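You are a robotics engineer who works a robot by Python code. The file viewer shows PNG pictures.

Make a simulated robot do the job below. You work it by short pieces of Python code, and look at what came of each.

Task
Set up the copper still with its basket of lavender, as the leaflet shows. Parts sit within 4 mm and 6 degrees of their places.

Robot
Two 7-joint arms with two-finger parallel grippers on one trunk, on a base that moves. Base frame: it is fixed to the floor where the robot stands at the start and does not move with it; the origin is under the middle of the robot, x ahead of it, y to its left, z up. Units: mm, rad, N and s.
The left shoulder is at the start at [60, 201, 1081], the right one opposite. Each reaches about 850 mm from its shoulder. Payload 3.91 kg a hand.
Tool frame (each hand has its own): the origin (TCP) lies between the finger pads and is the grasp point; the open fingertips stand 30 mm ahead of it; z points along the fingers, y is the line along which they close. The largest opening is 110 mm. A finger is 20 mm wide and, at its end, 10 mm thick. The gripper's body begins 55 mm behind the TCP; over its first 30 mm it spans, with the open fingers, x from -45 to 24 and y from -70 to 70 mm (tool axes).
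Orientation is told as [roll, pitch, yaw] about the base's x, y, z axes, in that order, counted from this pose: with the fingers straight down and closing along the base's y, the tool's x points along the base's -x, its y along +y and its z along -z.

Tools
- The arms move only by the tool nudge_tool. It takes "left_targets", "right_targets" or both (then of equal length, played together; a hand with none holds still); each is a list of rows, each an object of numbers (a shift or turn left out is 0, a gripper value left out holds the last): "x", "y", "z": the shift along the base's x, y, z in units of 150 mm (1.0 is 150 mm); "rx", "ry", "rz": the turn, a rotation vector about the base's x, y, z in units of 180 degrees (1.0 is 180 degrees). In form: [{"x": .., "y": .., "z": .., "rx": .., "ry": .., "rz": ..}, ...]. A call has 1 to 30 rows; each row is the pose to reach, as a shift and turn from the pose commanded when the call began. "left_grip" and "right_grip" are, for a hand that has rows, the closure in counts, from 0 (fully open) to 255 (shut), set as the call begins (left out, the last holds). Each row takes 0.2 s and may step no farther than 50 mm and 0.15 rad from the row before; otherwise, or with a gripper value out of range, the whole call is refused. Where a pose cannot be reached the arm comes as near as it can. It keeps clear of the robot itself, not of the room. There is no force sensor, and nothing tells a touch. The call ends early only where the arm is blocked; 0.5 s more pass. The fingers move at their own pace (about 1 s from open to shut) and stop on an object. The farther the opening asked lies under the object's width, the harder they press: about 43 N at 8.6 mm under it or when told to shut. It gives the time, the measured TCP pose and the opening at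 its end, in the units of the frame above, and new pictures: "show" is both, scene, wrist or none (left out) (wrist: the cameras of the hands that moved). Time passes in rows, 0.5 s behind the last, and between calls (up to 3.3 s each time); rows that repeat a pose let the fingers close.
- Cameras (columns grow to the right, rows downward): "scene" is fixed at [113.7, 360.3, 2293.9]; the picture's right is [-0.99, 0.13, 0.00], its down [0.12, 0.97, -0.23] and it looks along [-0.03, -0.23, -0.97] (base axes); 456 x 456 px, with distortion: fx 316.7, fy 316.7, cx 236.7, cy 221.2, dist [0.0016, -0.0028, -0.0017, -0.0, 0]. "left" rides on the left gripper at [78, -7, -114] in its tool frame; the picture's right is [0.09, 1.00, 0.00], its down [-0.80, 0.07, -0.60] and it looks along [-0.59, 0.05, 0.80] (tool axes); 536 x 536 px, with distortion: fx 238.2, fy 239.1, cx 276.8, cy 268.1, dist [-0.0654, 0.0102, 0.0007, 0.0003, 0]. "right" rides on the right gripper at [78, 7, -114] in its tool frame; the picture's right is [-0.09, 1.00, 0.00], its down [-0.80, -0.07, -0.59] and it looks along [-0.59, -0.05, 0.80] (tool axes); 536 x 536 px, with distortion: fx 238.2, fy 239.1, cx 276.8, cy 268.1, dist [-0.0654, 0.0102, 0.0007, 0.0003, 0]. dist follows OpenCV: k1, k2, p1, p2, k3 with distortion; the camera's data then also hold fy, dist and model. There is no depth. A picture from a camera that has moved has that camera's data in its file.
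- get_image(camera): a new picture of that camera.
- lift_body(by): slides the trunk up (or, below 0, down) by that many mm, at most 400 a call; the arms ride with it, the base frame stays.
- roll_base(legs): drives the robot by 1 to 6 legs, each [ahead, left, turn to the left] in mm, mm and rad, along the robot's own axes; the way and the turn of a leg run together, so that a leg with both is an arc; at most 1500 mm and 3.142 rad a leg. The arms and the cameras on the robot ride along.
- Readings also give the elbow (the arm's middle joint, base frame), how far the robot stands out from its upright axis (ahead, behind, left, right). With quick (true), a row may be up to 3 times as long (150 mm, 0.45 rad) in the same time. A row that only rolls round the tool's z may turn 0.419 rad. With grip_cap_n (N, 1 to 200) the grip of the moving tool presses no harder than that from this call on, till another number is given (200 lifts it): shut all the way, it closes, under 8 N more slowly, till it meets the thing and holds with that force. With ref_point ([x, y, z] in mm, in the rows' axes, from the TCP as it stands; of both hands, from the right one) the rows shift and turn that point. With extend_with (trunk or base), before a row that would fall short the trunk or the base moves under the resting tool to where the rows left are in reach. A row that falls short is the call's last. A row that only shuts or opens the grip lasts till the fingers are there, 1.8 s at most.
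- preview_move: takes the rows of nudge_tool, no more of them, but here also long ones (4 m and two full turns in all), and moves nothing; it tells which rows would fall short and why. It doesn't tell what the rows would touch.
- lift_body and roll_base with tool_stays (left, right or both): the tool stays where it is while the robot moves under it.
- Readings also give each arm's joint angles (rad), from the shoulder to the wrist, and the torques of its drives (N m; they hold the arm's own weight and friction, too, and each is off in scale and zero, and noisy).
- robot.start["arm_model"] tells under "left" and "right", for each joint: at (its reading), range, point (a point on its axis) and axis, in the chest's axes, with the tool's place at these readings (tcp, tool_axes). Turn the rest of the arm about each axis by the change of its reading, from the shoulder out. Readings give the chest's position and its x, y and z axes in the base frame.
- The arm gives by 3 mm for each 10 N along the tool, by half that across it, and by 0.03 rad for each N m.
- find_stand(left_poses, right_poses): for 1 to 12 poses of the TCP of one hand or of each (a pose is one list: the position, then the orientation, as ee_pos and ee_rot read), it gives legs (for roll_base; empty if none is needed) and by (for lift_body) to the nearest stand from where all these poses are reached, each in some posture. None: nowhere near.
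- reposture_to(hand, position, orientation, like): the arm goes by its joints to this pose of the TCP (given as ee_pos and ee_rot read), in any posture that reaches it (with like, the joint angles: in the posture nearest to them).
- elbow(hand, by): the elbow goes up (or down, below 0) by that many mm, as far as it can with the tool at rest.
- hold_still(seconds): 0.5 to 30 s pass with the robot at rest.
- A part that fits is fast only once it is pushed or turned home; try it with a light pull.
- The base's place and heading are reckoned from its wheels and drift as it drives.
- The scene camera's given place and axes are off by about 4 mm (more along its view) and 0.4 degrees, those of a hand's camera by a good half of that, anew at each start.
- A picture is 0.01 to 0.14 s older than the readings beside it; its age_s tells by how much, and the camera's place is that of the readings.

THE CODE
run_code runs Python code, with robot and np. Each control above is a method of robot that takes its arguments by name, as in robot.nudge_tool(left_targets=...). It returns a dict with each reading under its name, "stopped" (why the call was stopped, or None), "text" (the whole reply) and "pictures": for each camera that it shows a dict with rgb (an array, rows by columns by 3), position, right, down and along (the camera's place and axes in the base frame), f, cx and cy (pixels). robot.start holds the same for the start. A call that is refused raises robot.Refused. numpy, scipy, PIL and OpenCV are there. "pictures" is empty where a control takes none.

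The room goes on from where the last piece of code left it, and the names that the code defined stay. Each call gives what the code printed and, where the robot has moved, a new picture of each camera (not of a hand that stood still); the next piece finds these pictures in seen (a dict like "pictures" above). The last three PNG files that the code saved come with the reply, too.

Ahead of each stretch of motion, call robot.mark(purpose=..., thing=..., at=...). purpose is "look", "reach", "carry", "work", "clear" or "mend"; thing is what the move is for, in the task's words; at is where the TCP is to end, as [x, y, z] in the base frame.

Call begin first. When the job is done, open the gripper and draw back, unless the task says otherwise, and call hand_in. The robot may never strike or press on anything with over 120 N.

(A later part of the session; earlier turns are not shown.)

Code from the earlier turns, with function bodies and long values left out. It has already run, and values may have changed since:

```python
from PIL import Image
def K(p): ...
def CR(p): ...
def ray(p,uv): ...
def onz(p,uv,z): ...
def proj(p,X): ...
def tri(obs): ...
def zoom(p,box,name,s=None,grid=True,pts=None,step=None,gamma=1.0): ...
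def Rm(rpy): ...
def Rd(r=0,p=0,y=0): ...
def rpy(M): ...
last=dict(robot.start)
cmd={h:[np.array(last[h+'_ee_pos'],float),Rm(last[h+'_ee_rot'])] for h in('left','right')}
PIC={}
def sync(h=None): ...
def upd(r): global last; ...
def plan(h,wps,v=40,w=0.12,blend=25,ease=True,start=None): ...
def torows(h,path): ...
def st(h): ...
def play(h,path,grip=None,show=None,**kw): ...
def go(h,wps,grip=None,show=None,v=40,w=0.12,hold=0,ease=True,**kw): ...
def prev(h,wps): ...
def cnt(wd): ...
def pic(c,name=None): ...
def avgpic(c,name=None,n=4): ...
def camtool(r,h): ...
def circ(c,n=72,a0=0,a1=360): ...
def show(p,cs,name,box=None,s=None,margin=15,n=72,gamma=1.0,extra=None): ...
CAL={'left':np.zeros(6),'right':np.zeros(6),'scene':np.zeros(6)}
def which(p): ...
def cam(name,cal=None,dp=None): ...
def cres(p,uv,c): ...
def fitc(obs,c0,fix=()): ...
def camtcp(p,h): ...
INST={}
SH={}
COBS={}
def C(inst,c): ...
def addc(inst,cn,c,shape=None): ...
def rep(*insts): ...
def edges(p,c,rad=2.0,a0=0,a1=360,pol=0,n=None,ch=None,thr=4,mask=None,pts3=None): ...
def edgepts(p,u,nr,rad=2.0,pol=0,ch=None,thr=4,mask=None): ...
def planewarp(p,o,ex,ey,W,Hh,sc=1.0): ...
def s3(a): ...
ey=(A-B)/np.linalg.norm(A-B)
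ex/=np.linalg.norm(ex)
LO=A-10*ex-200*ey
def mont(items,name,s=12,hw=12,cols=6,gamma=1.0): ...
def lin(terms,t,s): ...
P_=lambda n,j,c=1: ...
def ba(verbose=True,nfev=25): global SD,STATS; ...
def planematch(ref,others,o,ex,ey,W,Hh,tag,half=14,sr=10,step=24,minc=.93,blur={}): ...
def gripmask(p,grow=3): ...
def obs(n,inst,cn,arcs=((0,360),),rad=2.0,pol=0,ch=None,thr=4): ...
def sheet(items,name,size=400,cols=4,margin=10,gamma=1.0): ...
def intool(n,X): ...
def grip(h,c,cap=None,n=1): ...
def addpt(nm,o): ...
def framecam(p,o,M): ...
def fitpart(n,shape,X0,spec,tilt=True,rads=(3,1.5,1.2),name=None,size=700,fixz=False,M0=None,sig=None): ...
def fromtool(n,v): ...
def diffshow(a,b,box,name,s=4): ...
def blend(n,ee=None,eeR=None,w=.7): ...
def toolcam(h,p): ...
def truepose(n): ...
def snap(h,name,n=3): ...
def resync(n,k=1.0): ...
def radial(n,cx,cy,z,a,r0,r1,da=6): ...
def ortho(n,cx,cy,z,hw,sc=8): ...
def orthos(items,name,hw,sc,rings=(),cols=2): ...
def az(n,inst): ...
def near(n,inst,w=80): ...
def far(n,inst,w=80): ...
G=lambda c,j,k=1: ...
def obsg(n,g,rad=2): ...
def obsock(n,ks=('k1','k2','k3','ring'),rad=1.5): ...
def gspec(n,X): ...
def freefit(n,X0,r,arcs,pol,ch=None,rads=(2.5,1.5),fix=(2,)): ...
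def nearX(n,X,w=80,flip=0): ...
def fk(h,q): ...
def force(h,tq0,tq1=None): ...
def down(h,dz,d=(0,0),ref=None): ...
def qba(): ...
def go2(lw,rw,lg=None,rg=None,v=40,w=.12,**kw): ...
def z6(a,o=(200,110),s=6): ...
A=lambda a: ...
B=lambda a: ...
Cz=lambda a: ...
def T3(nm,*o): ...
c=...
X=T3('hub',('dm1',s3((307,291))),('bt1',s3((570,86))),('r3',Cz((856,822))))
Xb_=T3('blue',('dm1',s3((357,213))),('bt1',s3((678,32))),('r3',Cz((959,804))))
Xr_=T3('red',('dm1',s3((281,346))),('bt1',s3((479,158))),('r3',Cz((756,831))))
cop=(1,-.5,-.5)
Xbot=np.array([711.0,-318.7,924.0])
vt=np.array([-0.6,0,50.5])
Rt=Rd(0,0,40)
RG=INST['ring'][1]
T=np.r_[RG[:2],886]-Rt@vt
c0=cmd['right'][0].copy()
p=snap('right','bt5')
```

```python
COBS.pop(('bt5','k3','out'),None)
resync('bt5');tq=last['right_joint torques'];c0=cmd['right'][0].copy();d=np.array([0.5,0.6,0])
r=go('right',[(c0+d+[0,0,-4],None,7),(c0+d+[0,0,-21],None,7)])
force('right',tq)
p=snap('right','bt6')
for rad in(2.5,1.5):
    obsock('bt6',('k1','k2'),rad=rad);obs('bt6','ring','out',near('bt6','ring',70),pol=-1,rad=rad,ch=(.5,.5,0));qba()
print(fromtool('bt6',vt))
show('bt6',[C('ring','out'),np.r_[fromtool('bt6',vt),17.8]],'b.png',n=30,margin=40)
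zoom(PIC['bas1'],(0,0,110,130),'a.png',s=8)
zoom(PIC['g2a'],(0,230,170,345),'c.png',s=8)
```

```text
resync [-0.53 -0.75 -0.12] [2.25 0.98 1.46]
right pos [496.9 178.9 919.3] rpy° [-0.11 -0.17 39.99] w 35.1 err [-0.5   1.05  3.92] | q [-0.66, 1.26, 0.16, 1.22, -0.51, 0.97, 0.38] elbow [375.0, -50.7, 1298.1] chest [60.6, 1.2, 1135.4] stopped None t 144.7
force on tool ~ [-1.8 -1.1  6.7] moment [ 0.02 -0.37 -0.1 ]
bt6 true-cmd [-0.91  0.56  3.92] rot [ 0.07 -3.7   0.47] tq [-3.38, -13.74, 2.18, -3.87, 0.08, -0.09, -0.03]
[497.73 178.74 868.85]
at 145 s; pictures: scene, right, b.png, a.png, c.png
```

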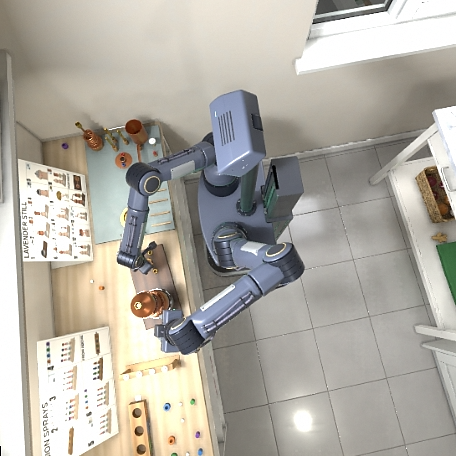

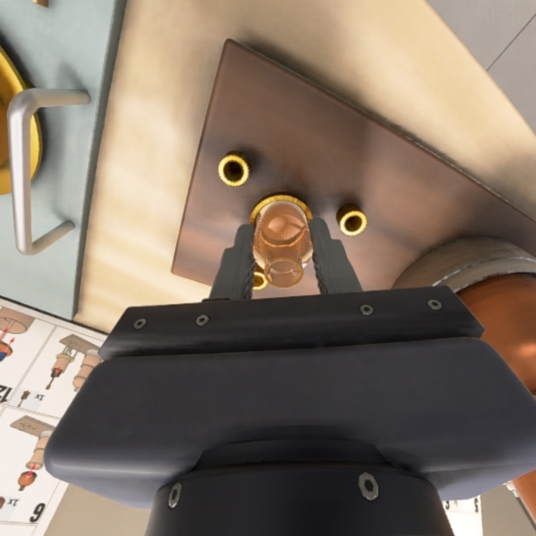

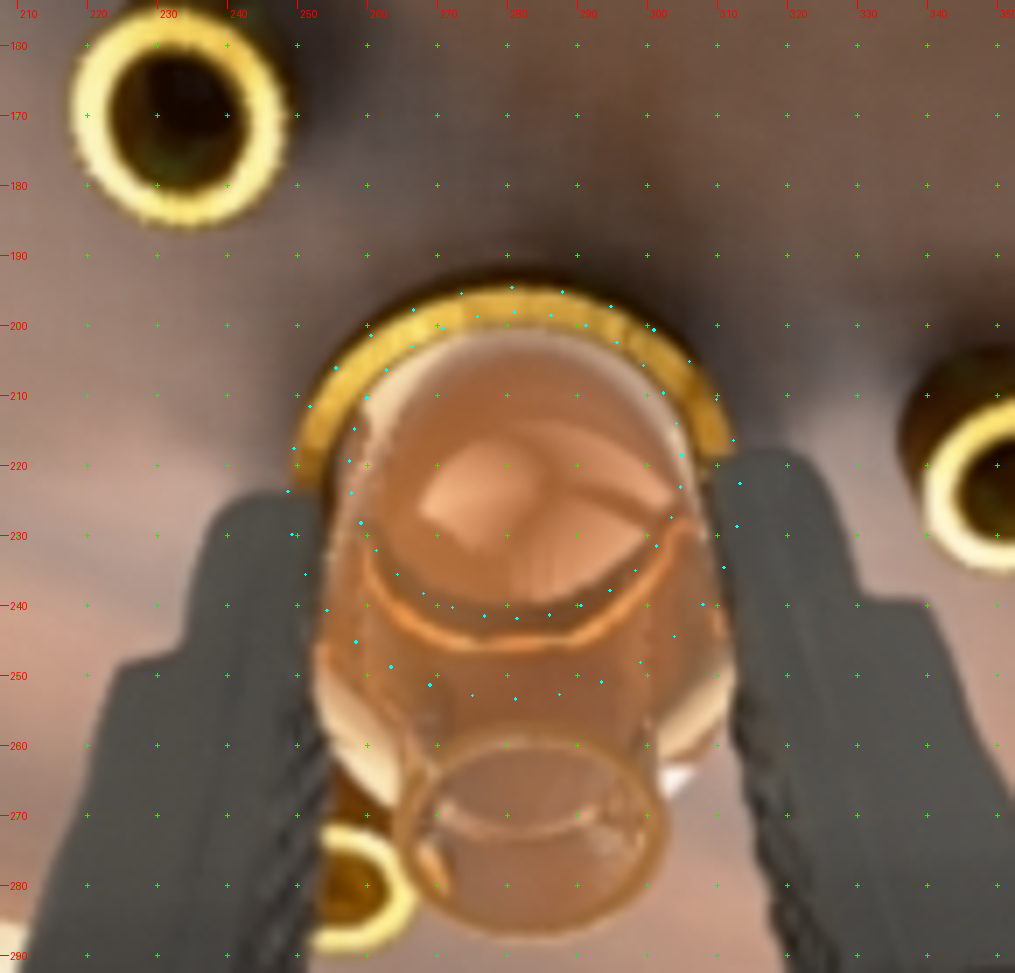

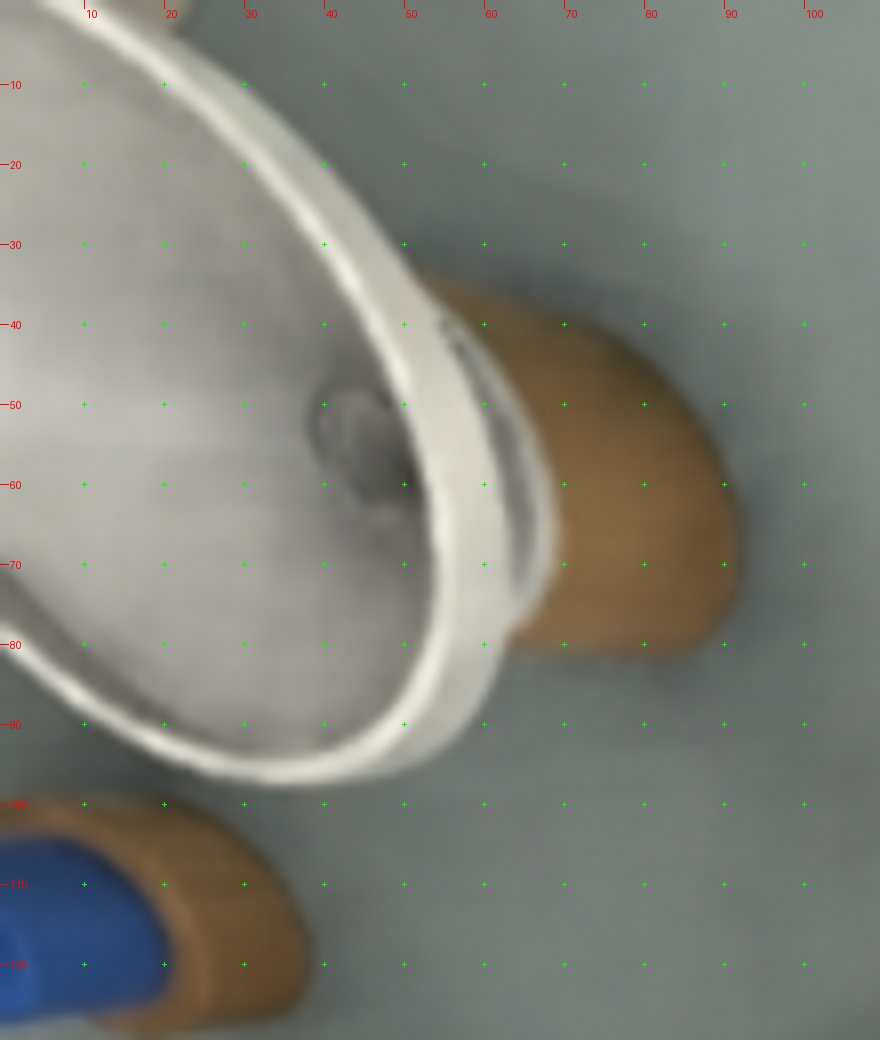

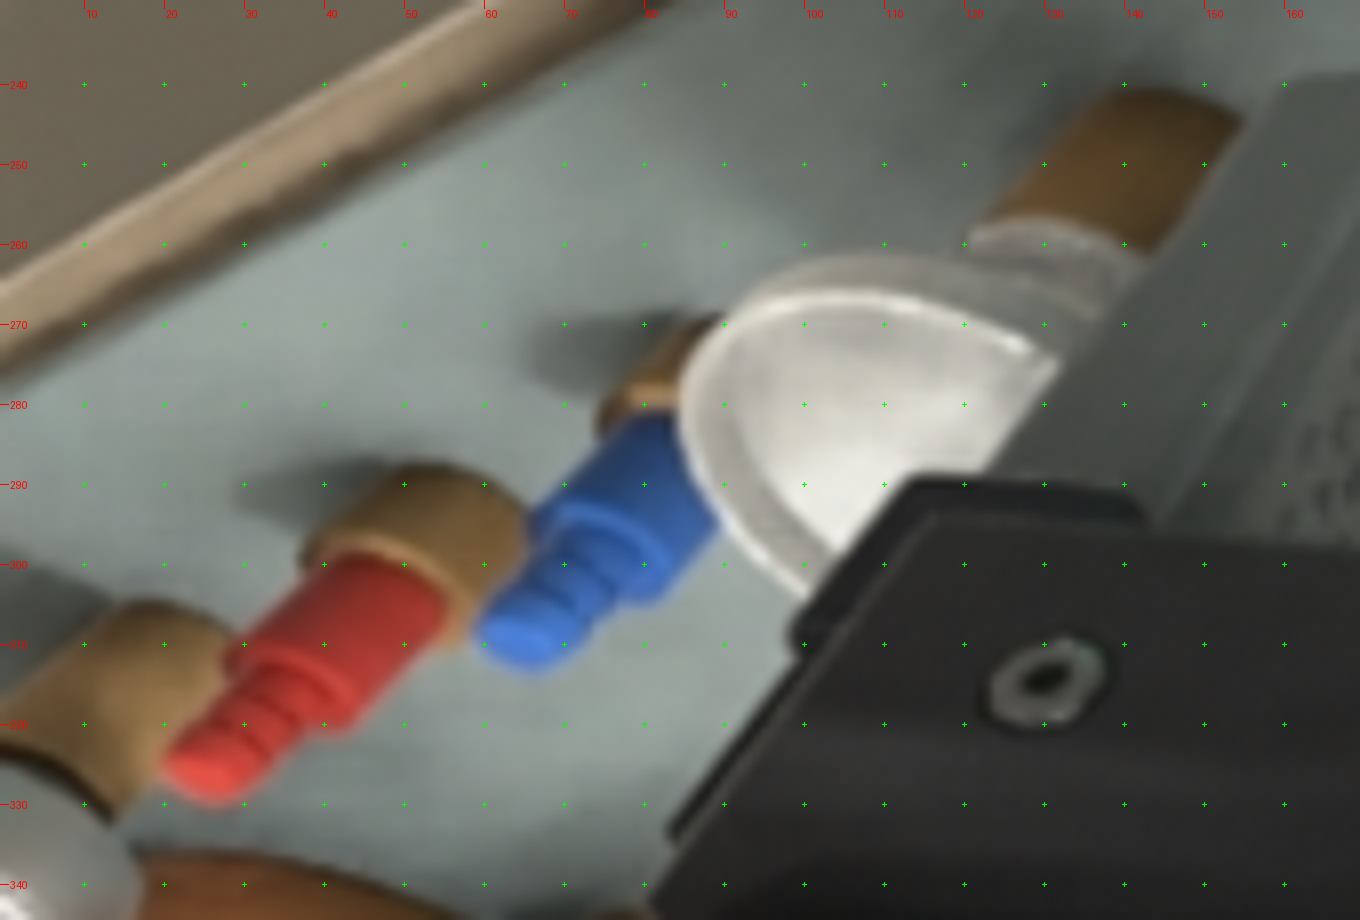

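```python
BOT=fromtool('bt6',[-0.6,0,-13]);print(BOT)
c=fitc([('bas1',z6([(45,0),(230,105),(400,320),(452,560),(400,740),(290,787),(130,745),(10,645)],(0,0),8)),('g2a',z6([(680,400),(740,312),(850,288),(1000,328),(730,535),(800,592)],(0,230),8)),('r3',z6([(594,205),(700,98),(775,178),(670,289)],(260,130),6))],[418,-236,910,24]);print(c);addc('fun','top',c[0]);fx,fy=c[0][:2]
c=fitc([('bas1',z6([(330,170),(450,350),(508,580),(470,730)],(0,0),8)),('g2a',z6([(780,272),(870,252),(950,258)],(0,230),8))],[fx,fy,903,23],fix=(0,1));print('band bottom',c);addc('fun','band',c[0])
c=fitc([('bas1',z6([(470,340),(540,440),(560,540),(520,630)],(0,0),8)),('g2a',z6([(968,238),(1030,214),(1100,228),(1145,255)],(0,230),8))],[fx,fy,885,12],fix=(0,1));print('collar bottom',c);addc('fun','collar',c[0])
c=fitc([('bas1',z6([(600,325),(700,420),(745,540),(700,645)],(0,0),8)),('g2a',z6([(1105,100),(1160,86),(1240,120)],(0,230),8))],[fx,fy,860,12],fix=(0,1));print('holder bottom',c)
SH[('fun','in')]=SH[('fun','top')]-[0,1.6]
sheet([('bas1','fun'),('g2a','fun'),('sv3','fun'),('r3','fun'),('g1a','fun'),('sv5','fun')],'a.png',size=520,cols=3,margin=15)
im=Image.fromarray(PIC['dm1']['rgb']);
a=[planewarp(cam(n),LO+150*ex*0+np.array(ex)*115+np.array(ey)*112,ex,ey,60*12,24*12,12)[0] for n in('leaf1','leaf2')]
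Image.fromarray(np.vstack(a)).save('b.png')
```

```text
[497.48 178.74 932.35]
(array([ 416.86, -235.37,  904.87,   20.07]), 0.85)
band bottom (array([ 416.86, -235.37,  900.49,   20.15]), 0.49)
collar bottom (array([ 416.86, -235.37,  882.21,   10.99]), 0.53)
holder bottom (array([ 416.86, -235.37,  861.11,   11.35]), 0.32)
at 145 s; pictures: a.png, b.png
```

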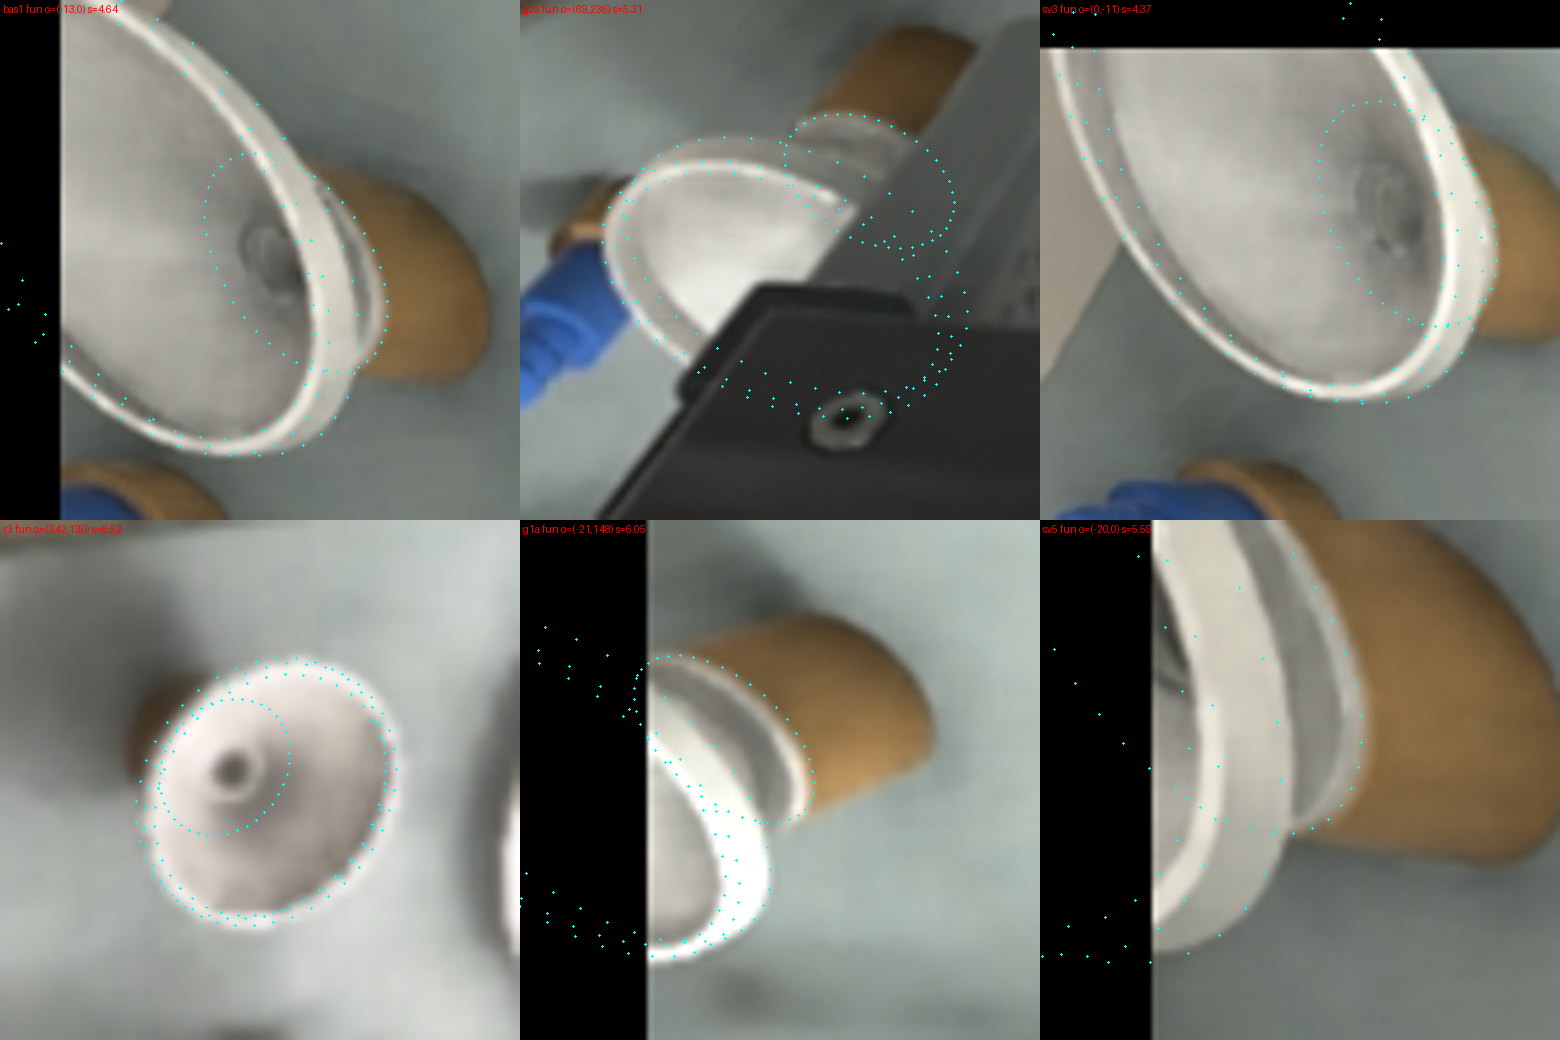

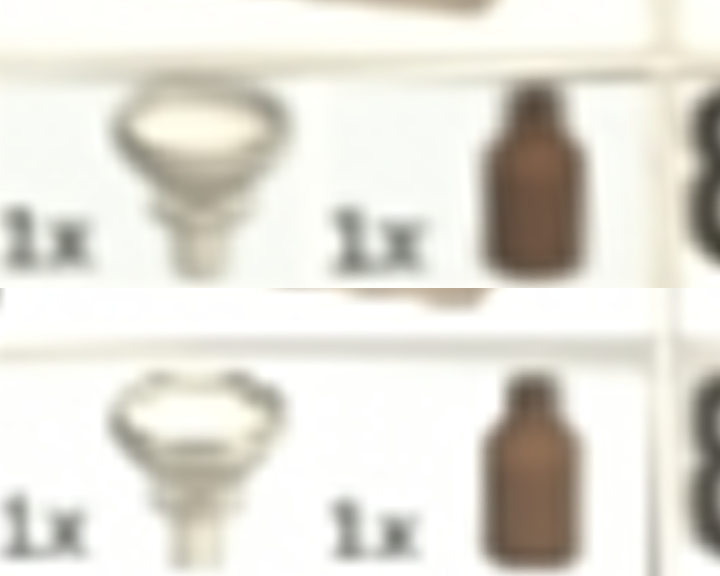

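```python
for rad in(2,1.5):
    for n in('bas1','g2a','sv3','r3','r1','g1a'):
        obs(n,'fun','top',far(n,'fun',100),pol=-1,rad=rad)
    for n in('bas1','g2a','sv3','sv5','g1a'): obs(n,'fun','collar',near(n,'fun',55),ch=(0,0,1),pol=-1,rad=rad)
    qba()
rep('fun');F=INST['fun'][1]
c0=cmd['right'][0].copy()
robot.mark(purpose='clear',thing='amber bottle',at=(c0+[0,0,65]).tolist())
r=grip('right',cnt(56))
Rf=Rd(0,0,0)
robot.mark(purpose='reach',thing='funnel',at=[F[0],F[1],F[2]+17.5])
r=go('right',[(c0+[0,0,65],None,25),([F[0]+5,F[1]+30,985],Rf),([F[0],F[1],965],None,25),([F[0],F[1],F[2]+17.5],None,15)])
p=snap('right','fn1')
for rad in(3,1.5):
    obs('fn1','fun','top',pol=-1,rad=rad);qba()
rep('fun');print(intool('fn1',INST['fun'][1]),truepose('fn1')[0]-cmd['right'][0])
zoom(p,(0,60,536,320),'a.png',s=3);sheet([('fn1','fun')],'b.png',size=600,margin=20)
```

```text
few edges g1a fun top
few edges g2a fun collar
few edges g1a fun top
few edges g2a fun collar
fun xy [ 416.78 -234.9 ] sd [0.35 0.36] {'top': (905.7, 20.2), 'band': (901.3, 20.2), 'collar': (883.8, 11.5), 'in': (905.7, 18.5)}
right pos [497.3 176.8 916.5] rpy° [-0.11 -0.06 39.99] w 56.3 err [-0.1  -1.05  1.12] | q [-0.66, 1.26, 0.16, 1.22, -0.51, 0.96, 0.38] elbow [373.0, -50.9, 1299.2] chest [61.1, 1.4, 1135.3] stopped None t 146.5
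right pos [ 418.6 -235.8  923.1] rpy° [-0.11  0.    0.  ] w 56.3 err [ 1.82 -0.9  -0.1 ] | q [-0.09, 0.55, -0.24, 2.19, -0.55, 0.44, 0.39] elbow [294.8, -286.7, 1411.9] chest [61.0, 0.3, 1134.3] stopped None t 150.3
fn1 true-cmd [ 1.17 -1.17  0.1 ] rot [-2.25  0.12  0.26] tq [-3.3, -8.95, 1.03, -1.81, -0.03, 0.1, 0.06]
fun xy [ 416.79 -234.95] sd [0.35 0.36] {'top': (905.7, 20.1), 'band': (901.3, 20.2), 'collar': (883.8, 11.5), 'in': (905.7, 18.5)}
[ 1.    0.83 17.74] [ 1.   -0.83  0.23]
at 150 s; pictures: scene, right, a.png, b.png
```

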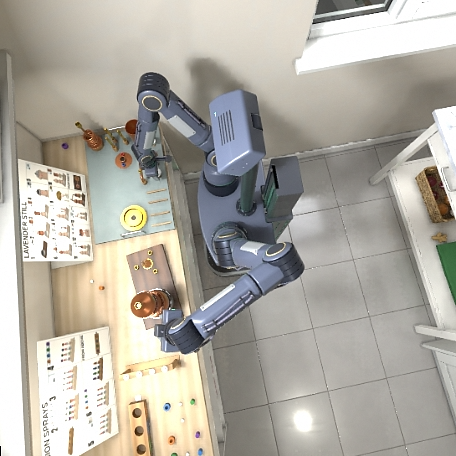

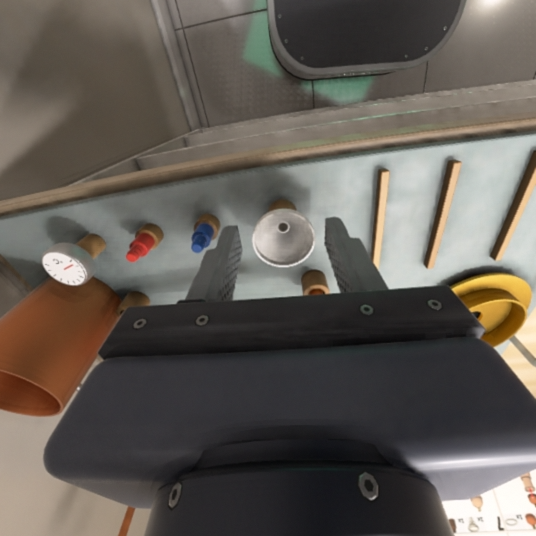

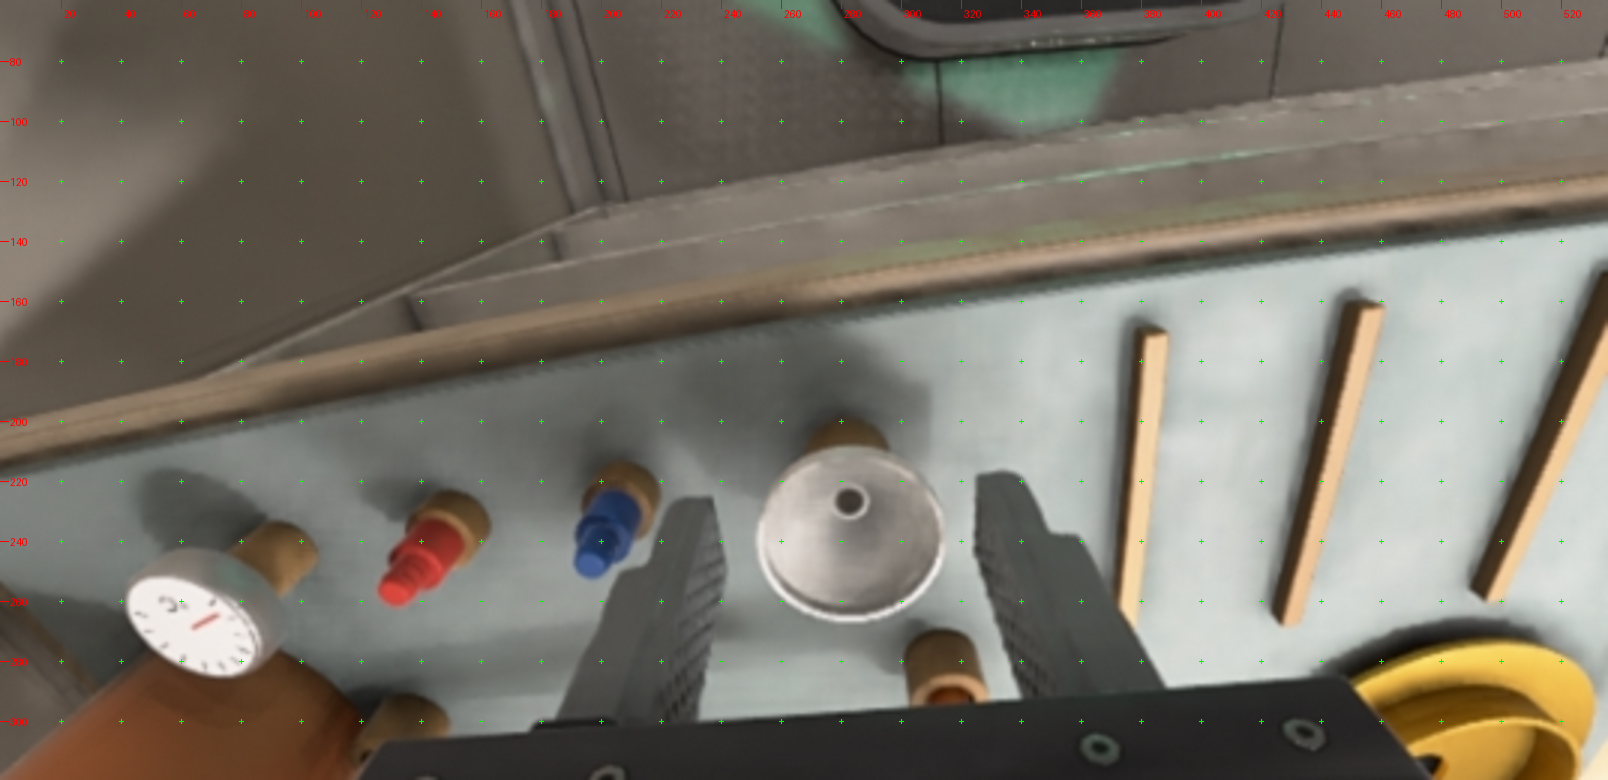

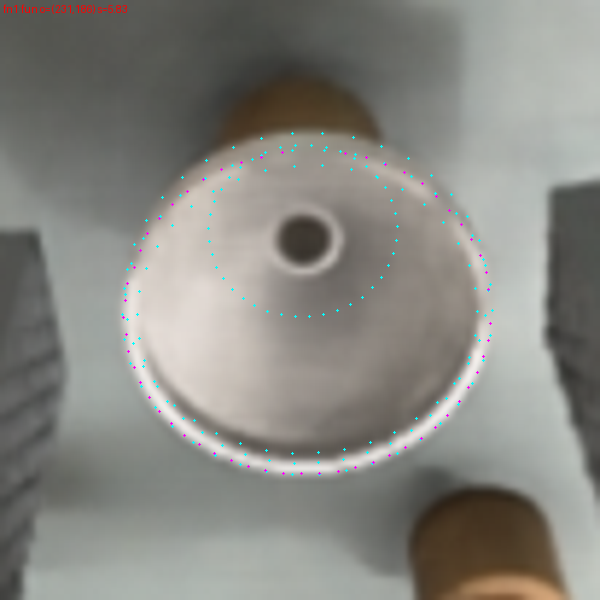

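```python
resync('fn1',.8)
r=grip('right',255,cap=8,n=3)
p=snap('right','fn2')
c0=cmd['right'][0].copy()
robot.mark(purpose='carry',thing='funnel into the bottle',at=[BOT[0],BOT[1],972])
r=go('right',[(c0+[0,0,10],None,8),(c0+[0,0,30],None,15)])
p=snap('right','fn3')
vt=np.array([1.0,0,17.7]);specf={'top':(-1,None,None)}
Xf,Mf=fitpart('fn2','fun',fromtool('fn2',vt),specf)
Xf,Mf=fitpart('fn3','fun',fromtool('fn3',vt),specf,name='b.png')
diffshow('fn2','fn3',(220,170,340,300),'a.png',6)
```

```text
resync [ 0.8  -0.67  0.18] [-2.04  0.25  0.4 ]
right pos [ 417.9 -236.3  923.2] rpy° [-0.29  0.23  0.  ] w 38.8 err [ 0.31 -0.73 -0.18] | q [-0.1, 0.55, -0.25, 2.19, -0.55, 0.44, 0.39] elbow [294.4, -284.6, 1411.6] chest [60.9, 0.3, 1134.3] stopped None t 153.1
fn2 true-cmd [-0.38 -0.7   0.31] rot [-5.4   4.21  0.9 ] tq [-3.1, -8.69, 1.34, -1.96, 0.09, 0.16, 0.01]
right pos [ 416.7 -233.1  953.4] rpy° [-0.29  0.23  0.  ] w 38.8 err [-0.89  2.47  0.02] | q [-0.11, 0.45, -0.22, 2.19, -0.52, 0.55, 0.37] elbow [266.0, -289.2, 1427.5] chest [61.0, 0.3, 1134.3] stopped None t 154.4
fn3 true-cmd [-1.25  1.84  0.15] rot [-5.2   4.18  0.25] tq [-2.69, -8.43, 1.65, -2.5, 0.09, 0.22, 0.0]
fn2 fun world [ 416.7  -236.4   905.41] tool [ 0.43 -0.03 18.28] axis [  2.29   6.52 999.98] med 0.05 {'top': 28}
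fn3 fun world [ 415.32 -233.49  935.89] tool [ 0.95  0.33 17.65] axis [ -2.83  34.32 999.41] med 0.06 {'top': 27}
at 154 s; pictures: scene, right, b.png, a.png
```

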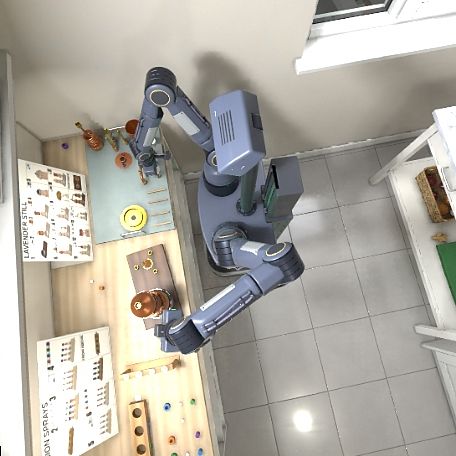

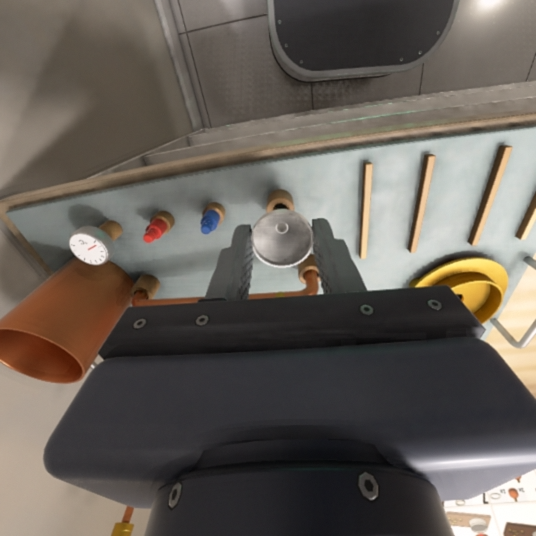

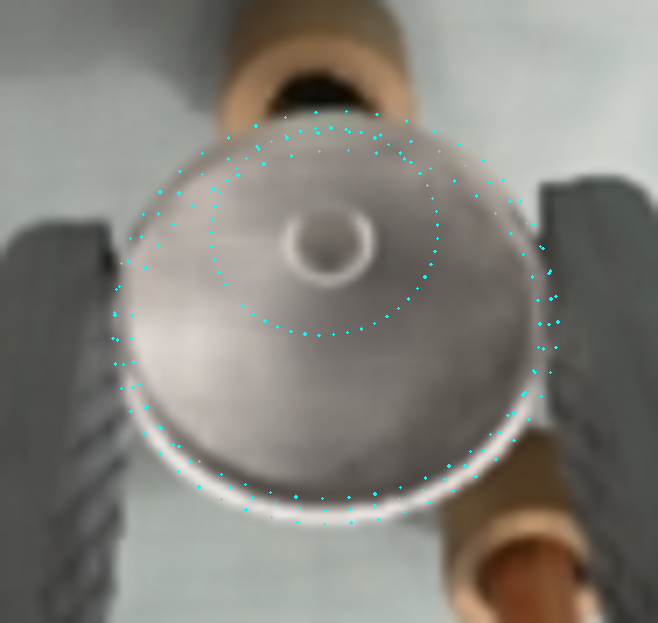

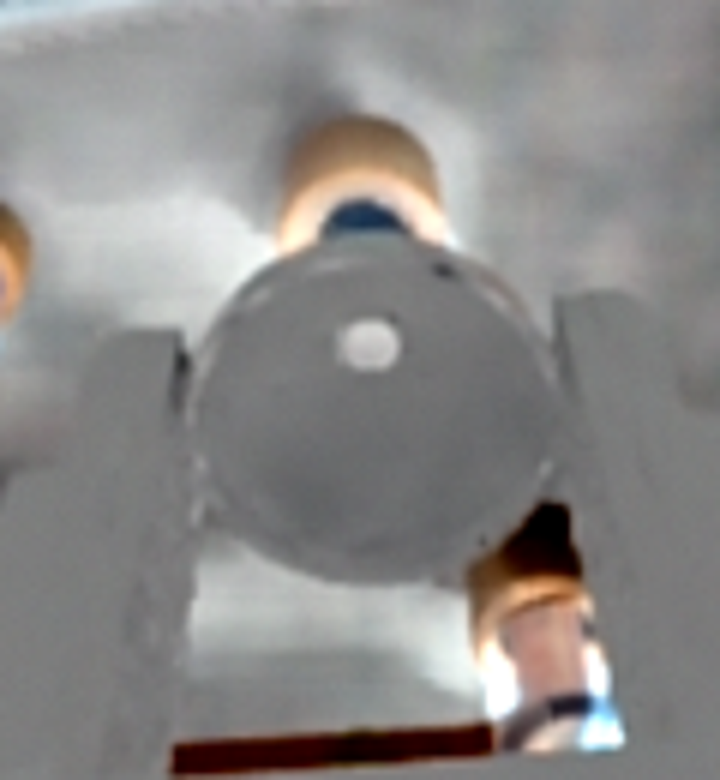

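```python
zoom(cam('fn3'),(0,0,536,536),'a.png',s=2)
zoom(cam('leaf2'),(0,0,536,536),'b.png',s=2,grid=False)
zoom(cam('s7'),(0,0,456,456),'c.png',s=2)
```

```text
at 154 s; pictures: a.png, b.png, c.png
```

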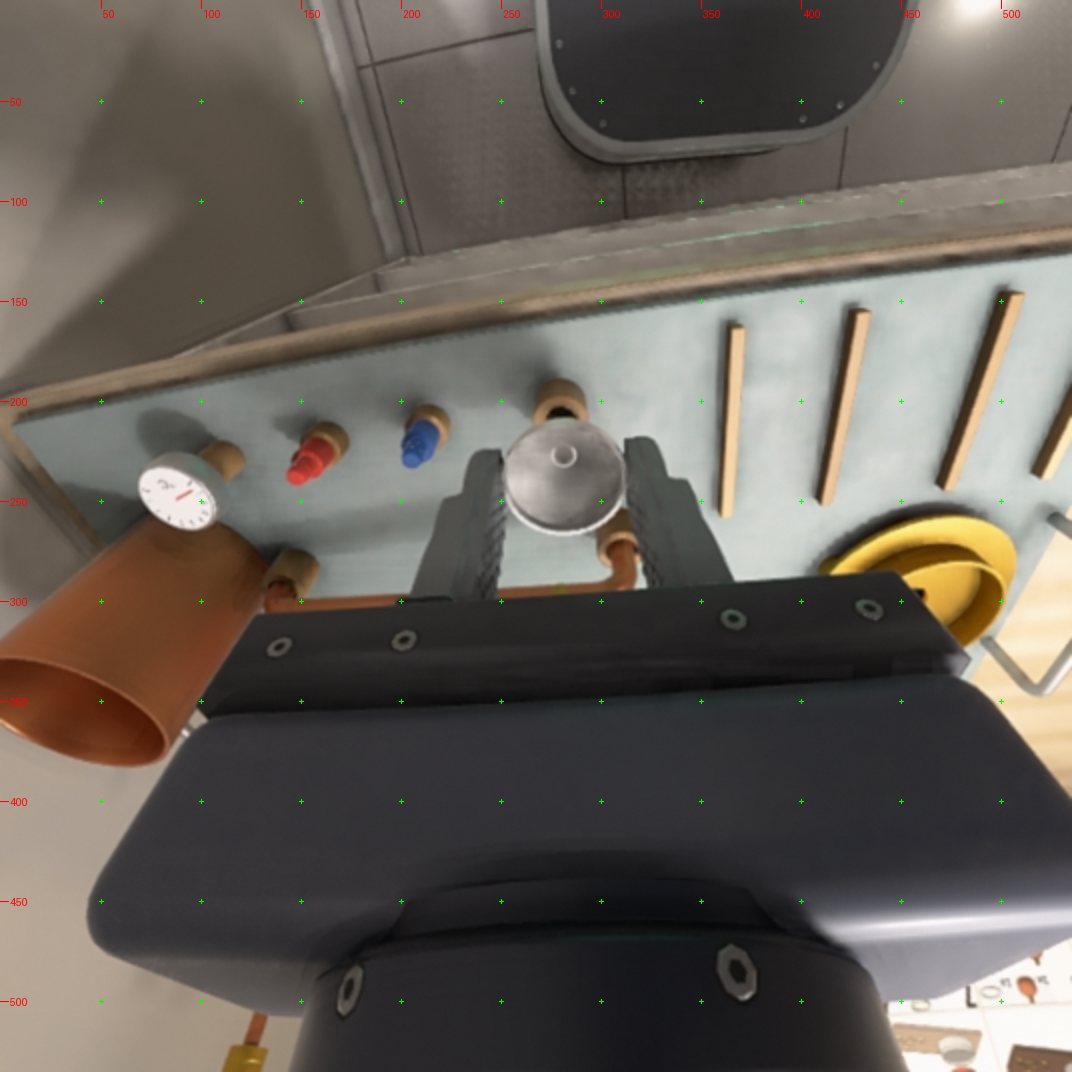

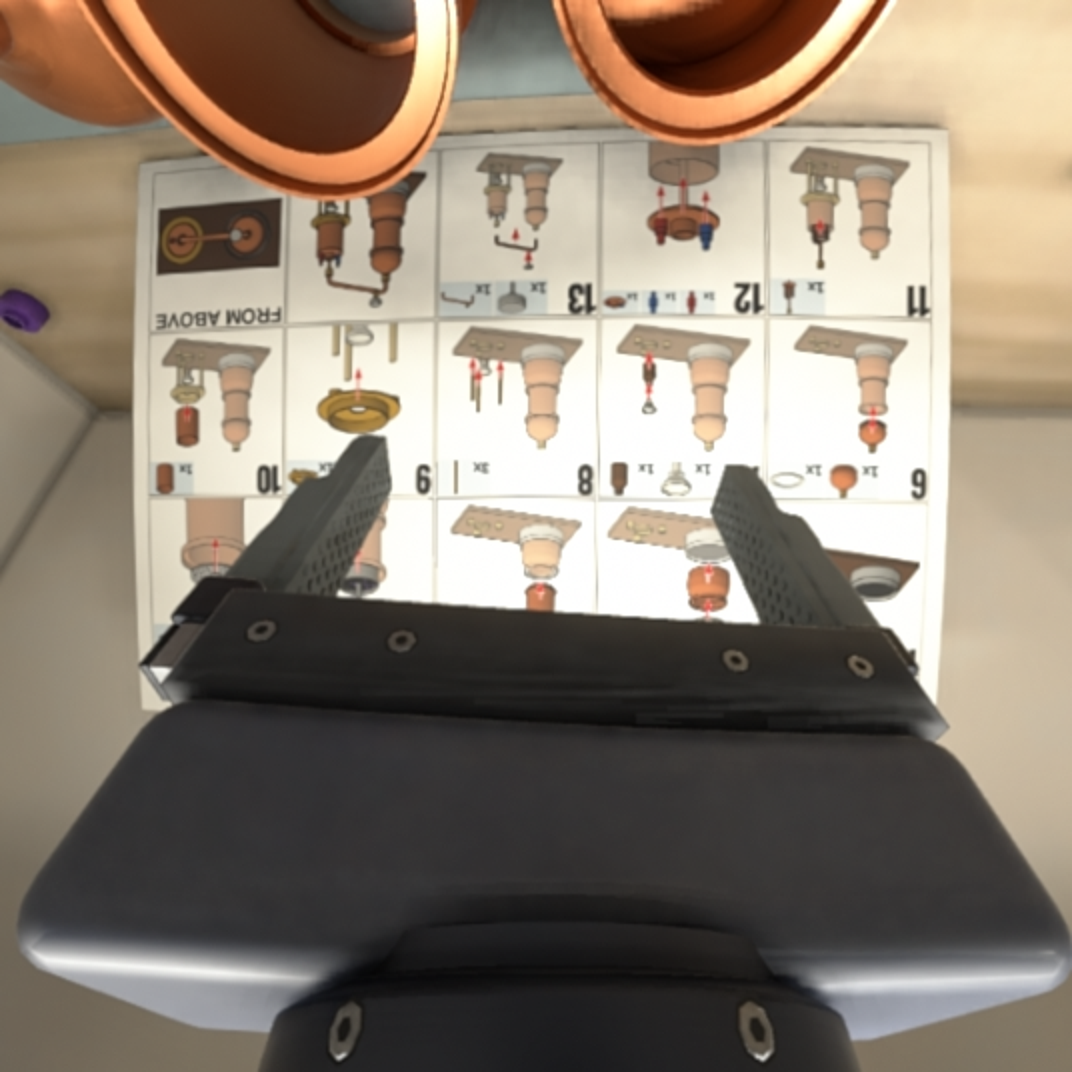

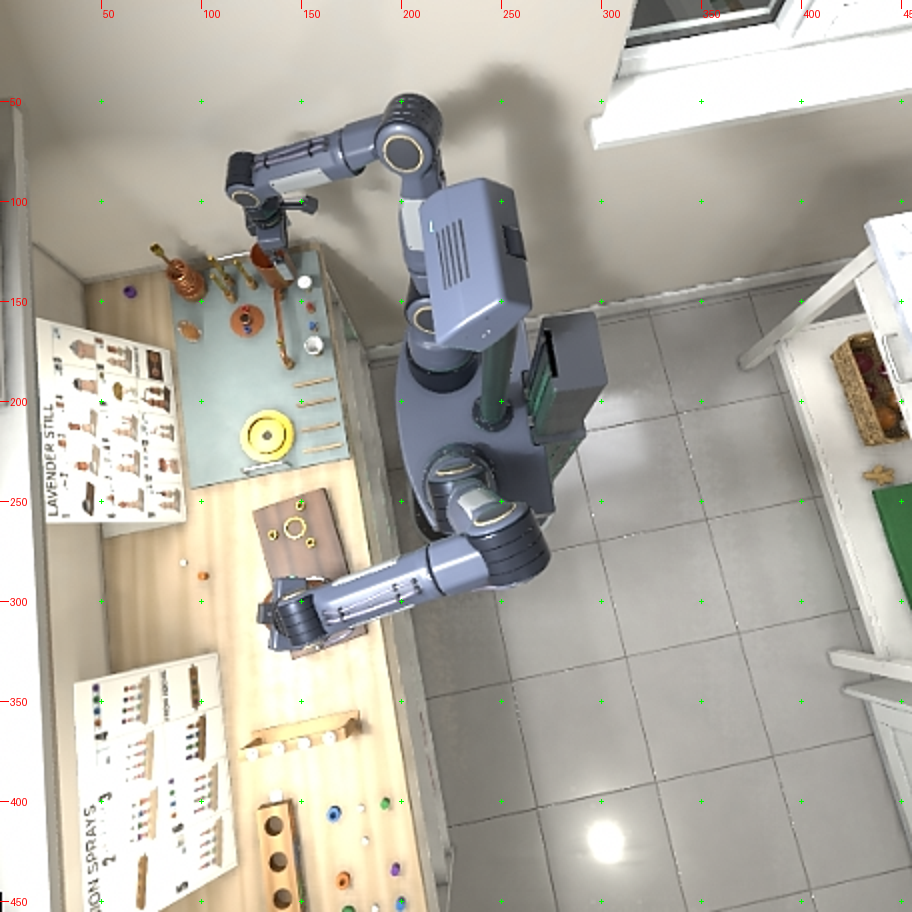

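```python
print({k:v for k,v in SH.items() if k[0] in('fun','bottle')}, INST['fun'],INST['bottle'])
X,M=fitpart('fn3','fun',fromtool('fn3',[0.7,0,18]),{list(k for k in SH if k[0]=='fun')[0][1]:(0,None,None)},tilt=False,name='a.png')
print(last['right_joint angles'],last['right_elbow'] if 'right_elbow' in last else last.keys())
prev('right',[([417,-230,1010],Rd(0,0,0)),([490,120,1015],Rd(0,0,35)),([497.5,178.7,1000],Rd(0,0,40))])
print(PIC['bt6']['cmd'],PIC['bt5']['cmd'])
```

```text
{('bottle', 'top'): array([ 0. , 10.8]), ('bottle', 'base'): array([-63.5,  17.8]), ('bottle', 'sh'): array([-22.,  18.]), ('fun', 'top'): array([-0.  , 20.11]), ('fun', 'band'): array([-4.38, 20.15]), ('fun', 'collar'): array([-21.88,  11.47]), ('fun', 'in'): array([ 0.  , 18.47])} ['fun', array([ 416.79, -234.95,  905.68])] ['bottle', array([ 710.7 , -318.78,  924.18])]
fn3 fun world [ 414.45 -233.81  934.19] tool [ 1.8   0.02 19.35] axis [  -0.   -0. 1000.] med 0.13 {'top': 38}
[-0.11, 0.452, -0.216, 2.189, -0.518, 0.545, 0.367] [266.0, -289.2, 1427.5]
every row is in reach
[array([497.4 , 177.85, 915.38]), array([[-0.77, -0.64,  0.  ],
       [-0.64,  0.77,  0.  ],
       [ 0.  ,  0.  , -1.  ]])] [array([497.42, 178.  , 936.5 ]), array([[-0.77, -0.64,  0.  ],
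       [-0.64,  0.77,  0.  ],
       [ 0.  ,  0.  , -1.  ]])]
at 154 s; pictures: scene, a.png
```

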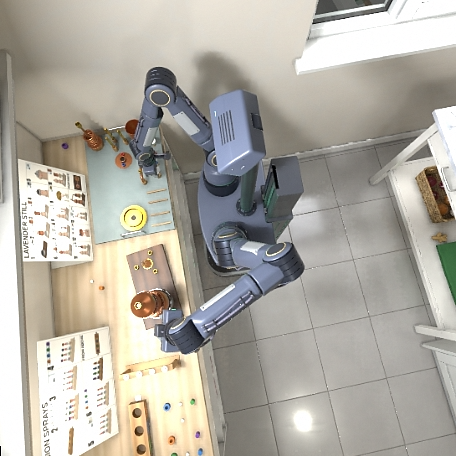

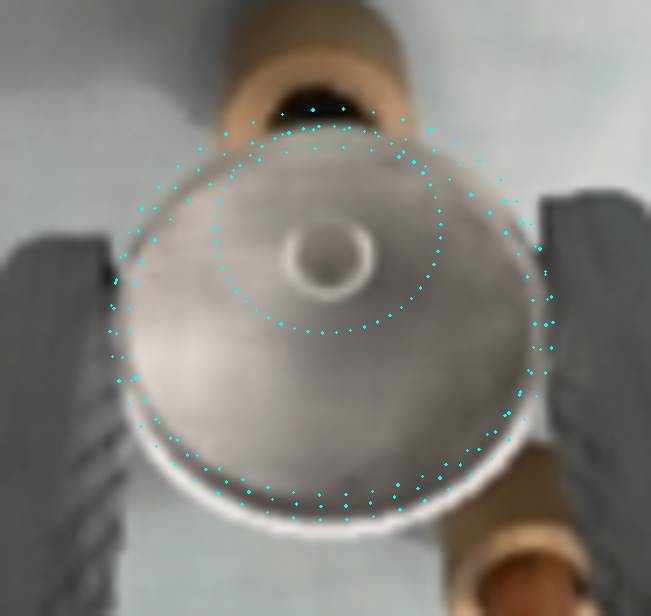

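```python
X,M=fitpart('fn3','fun',fromtool('fn3',[0.3,0,18]),{'top':(-1,((-70,70),),None),'in':(1,((-70,70),),None),'band':(1,((110,250),),None)},tilt=False,name='a.png',rads=(2,1.2))
```

```text
fn3 fun world [ 415.76 -233.91  935.23] tool [ 0.5  -0.09 18.31] axis [   0.    0. 1000.] med 0.1 {'top': 19, 'in': 19, 'band': 11}
at 154 s; pictures: a.png
```

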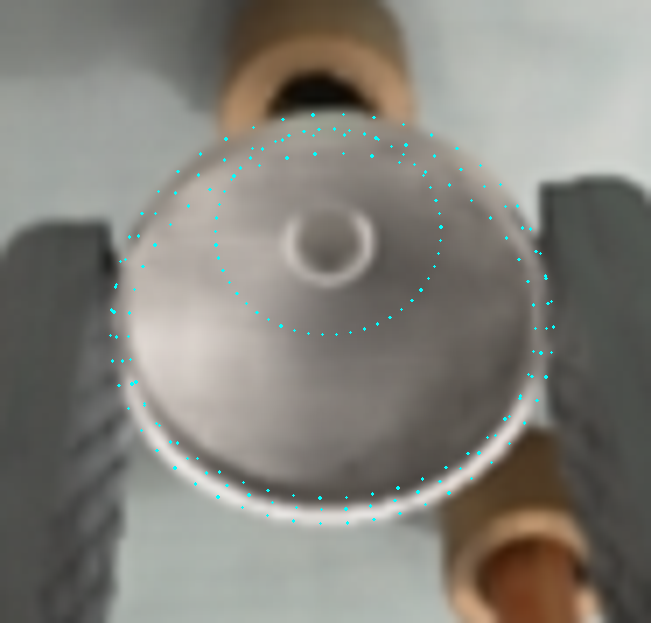

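```python
resync('fn3',.7)
robot.mark(purpose='carry',thing='funnel into the bottle',at=[497.5,178.7,972])
Rf=Rd(0,0,40)
tgt=np.array([497.5,178.7,0])-Rf@np.array([.5,-.1,0]);tgt[2]=1000
r=go('right',[([418,-228,1000],Rd(0,0,0),20),([440,-110,1020],Rd(0,0,12),30),([488,135,1018],Rd(0,0,37),36),(tgt+[0,0,8],Rf,24),(tgt,Rf,10)])
snap('right','fn4');snap('left','lp2')
zoom(cam('fn4'),(150,100,410,360),'a.png',s=4)
u=proj(cam('lp2'),[497.5,178.7,940]);print(u)
zoom(cam('lp2'),(int(u[0]-60),int(u[1]-60),int(u[0]+60),int(u[1]+60)),'b.png',s=8)
```

```text
resync [-0.87  1.29  0.1 ] [-5.2   4.18  0.25]
right pos [ 498.8  177.2 1000.4] rpy° [-0.06  0.   40.11] w 38.8 err [ 0.98 -1.9   0.4 ] | q [-0.69, 1.13, 0.18, 1.19, -0.46, 1.13, 0.35] elbow [359.0, -69.3, 1336.8] chest [60.7, 2.5, 1136.0] stopped None t 159.0
fn4 true-cmd [ 0.74 -1.98  0.71] rot [-0.53 -0.84  1.92] tq [-4.03, -16.28, 2.65, -5.05, 0.1, 0.18, 0.0]
lp2 true-cmd [ 0.41  0.81 -0.75] rot [-0.5  -3.82  0.99] tq [0.51, 0.53, 3.14, -6.14, 0.28, -0.52, -0.07]
[157.62 131.59]
at 159 s; pictures: scene, right, a.png, b.png
```

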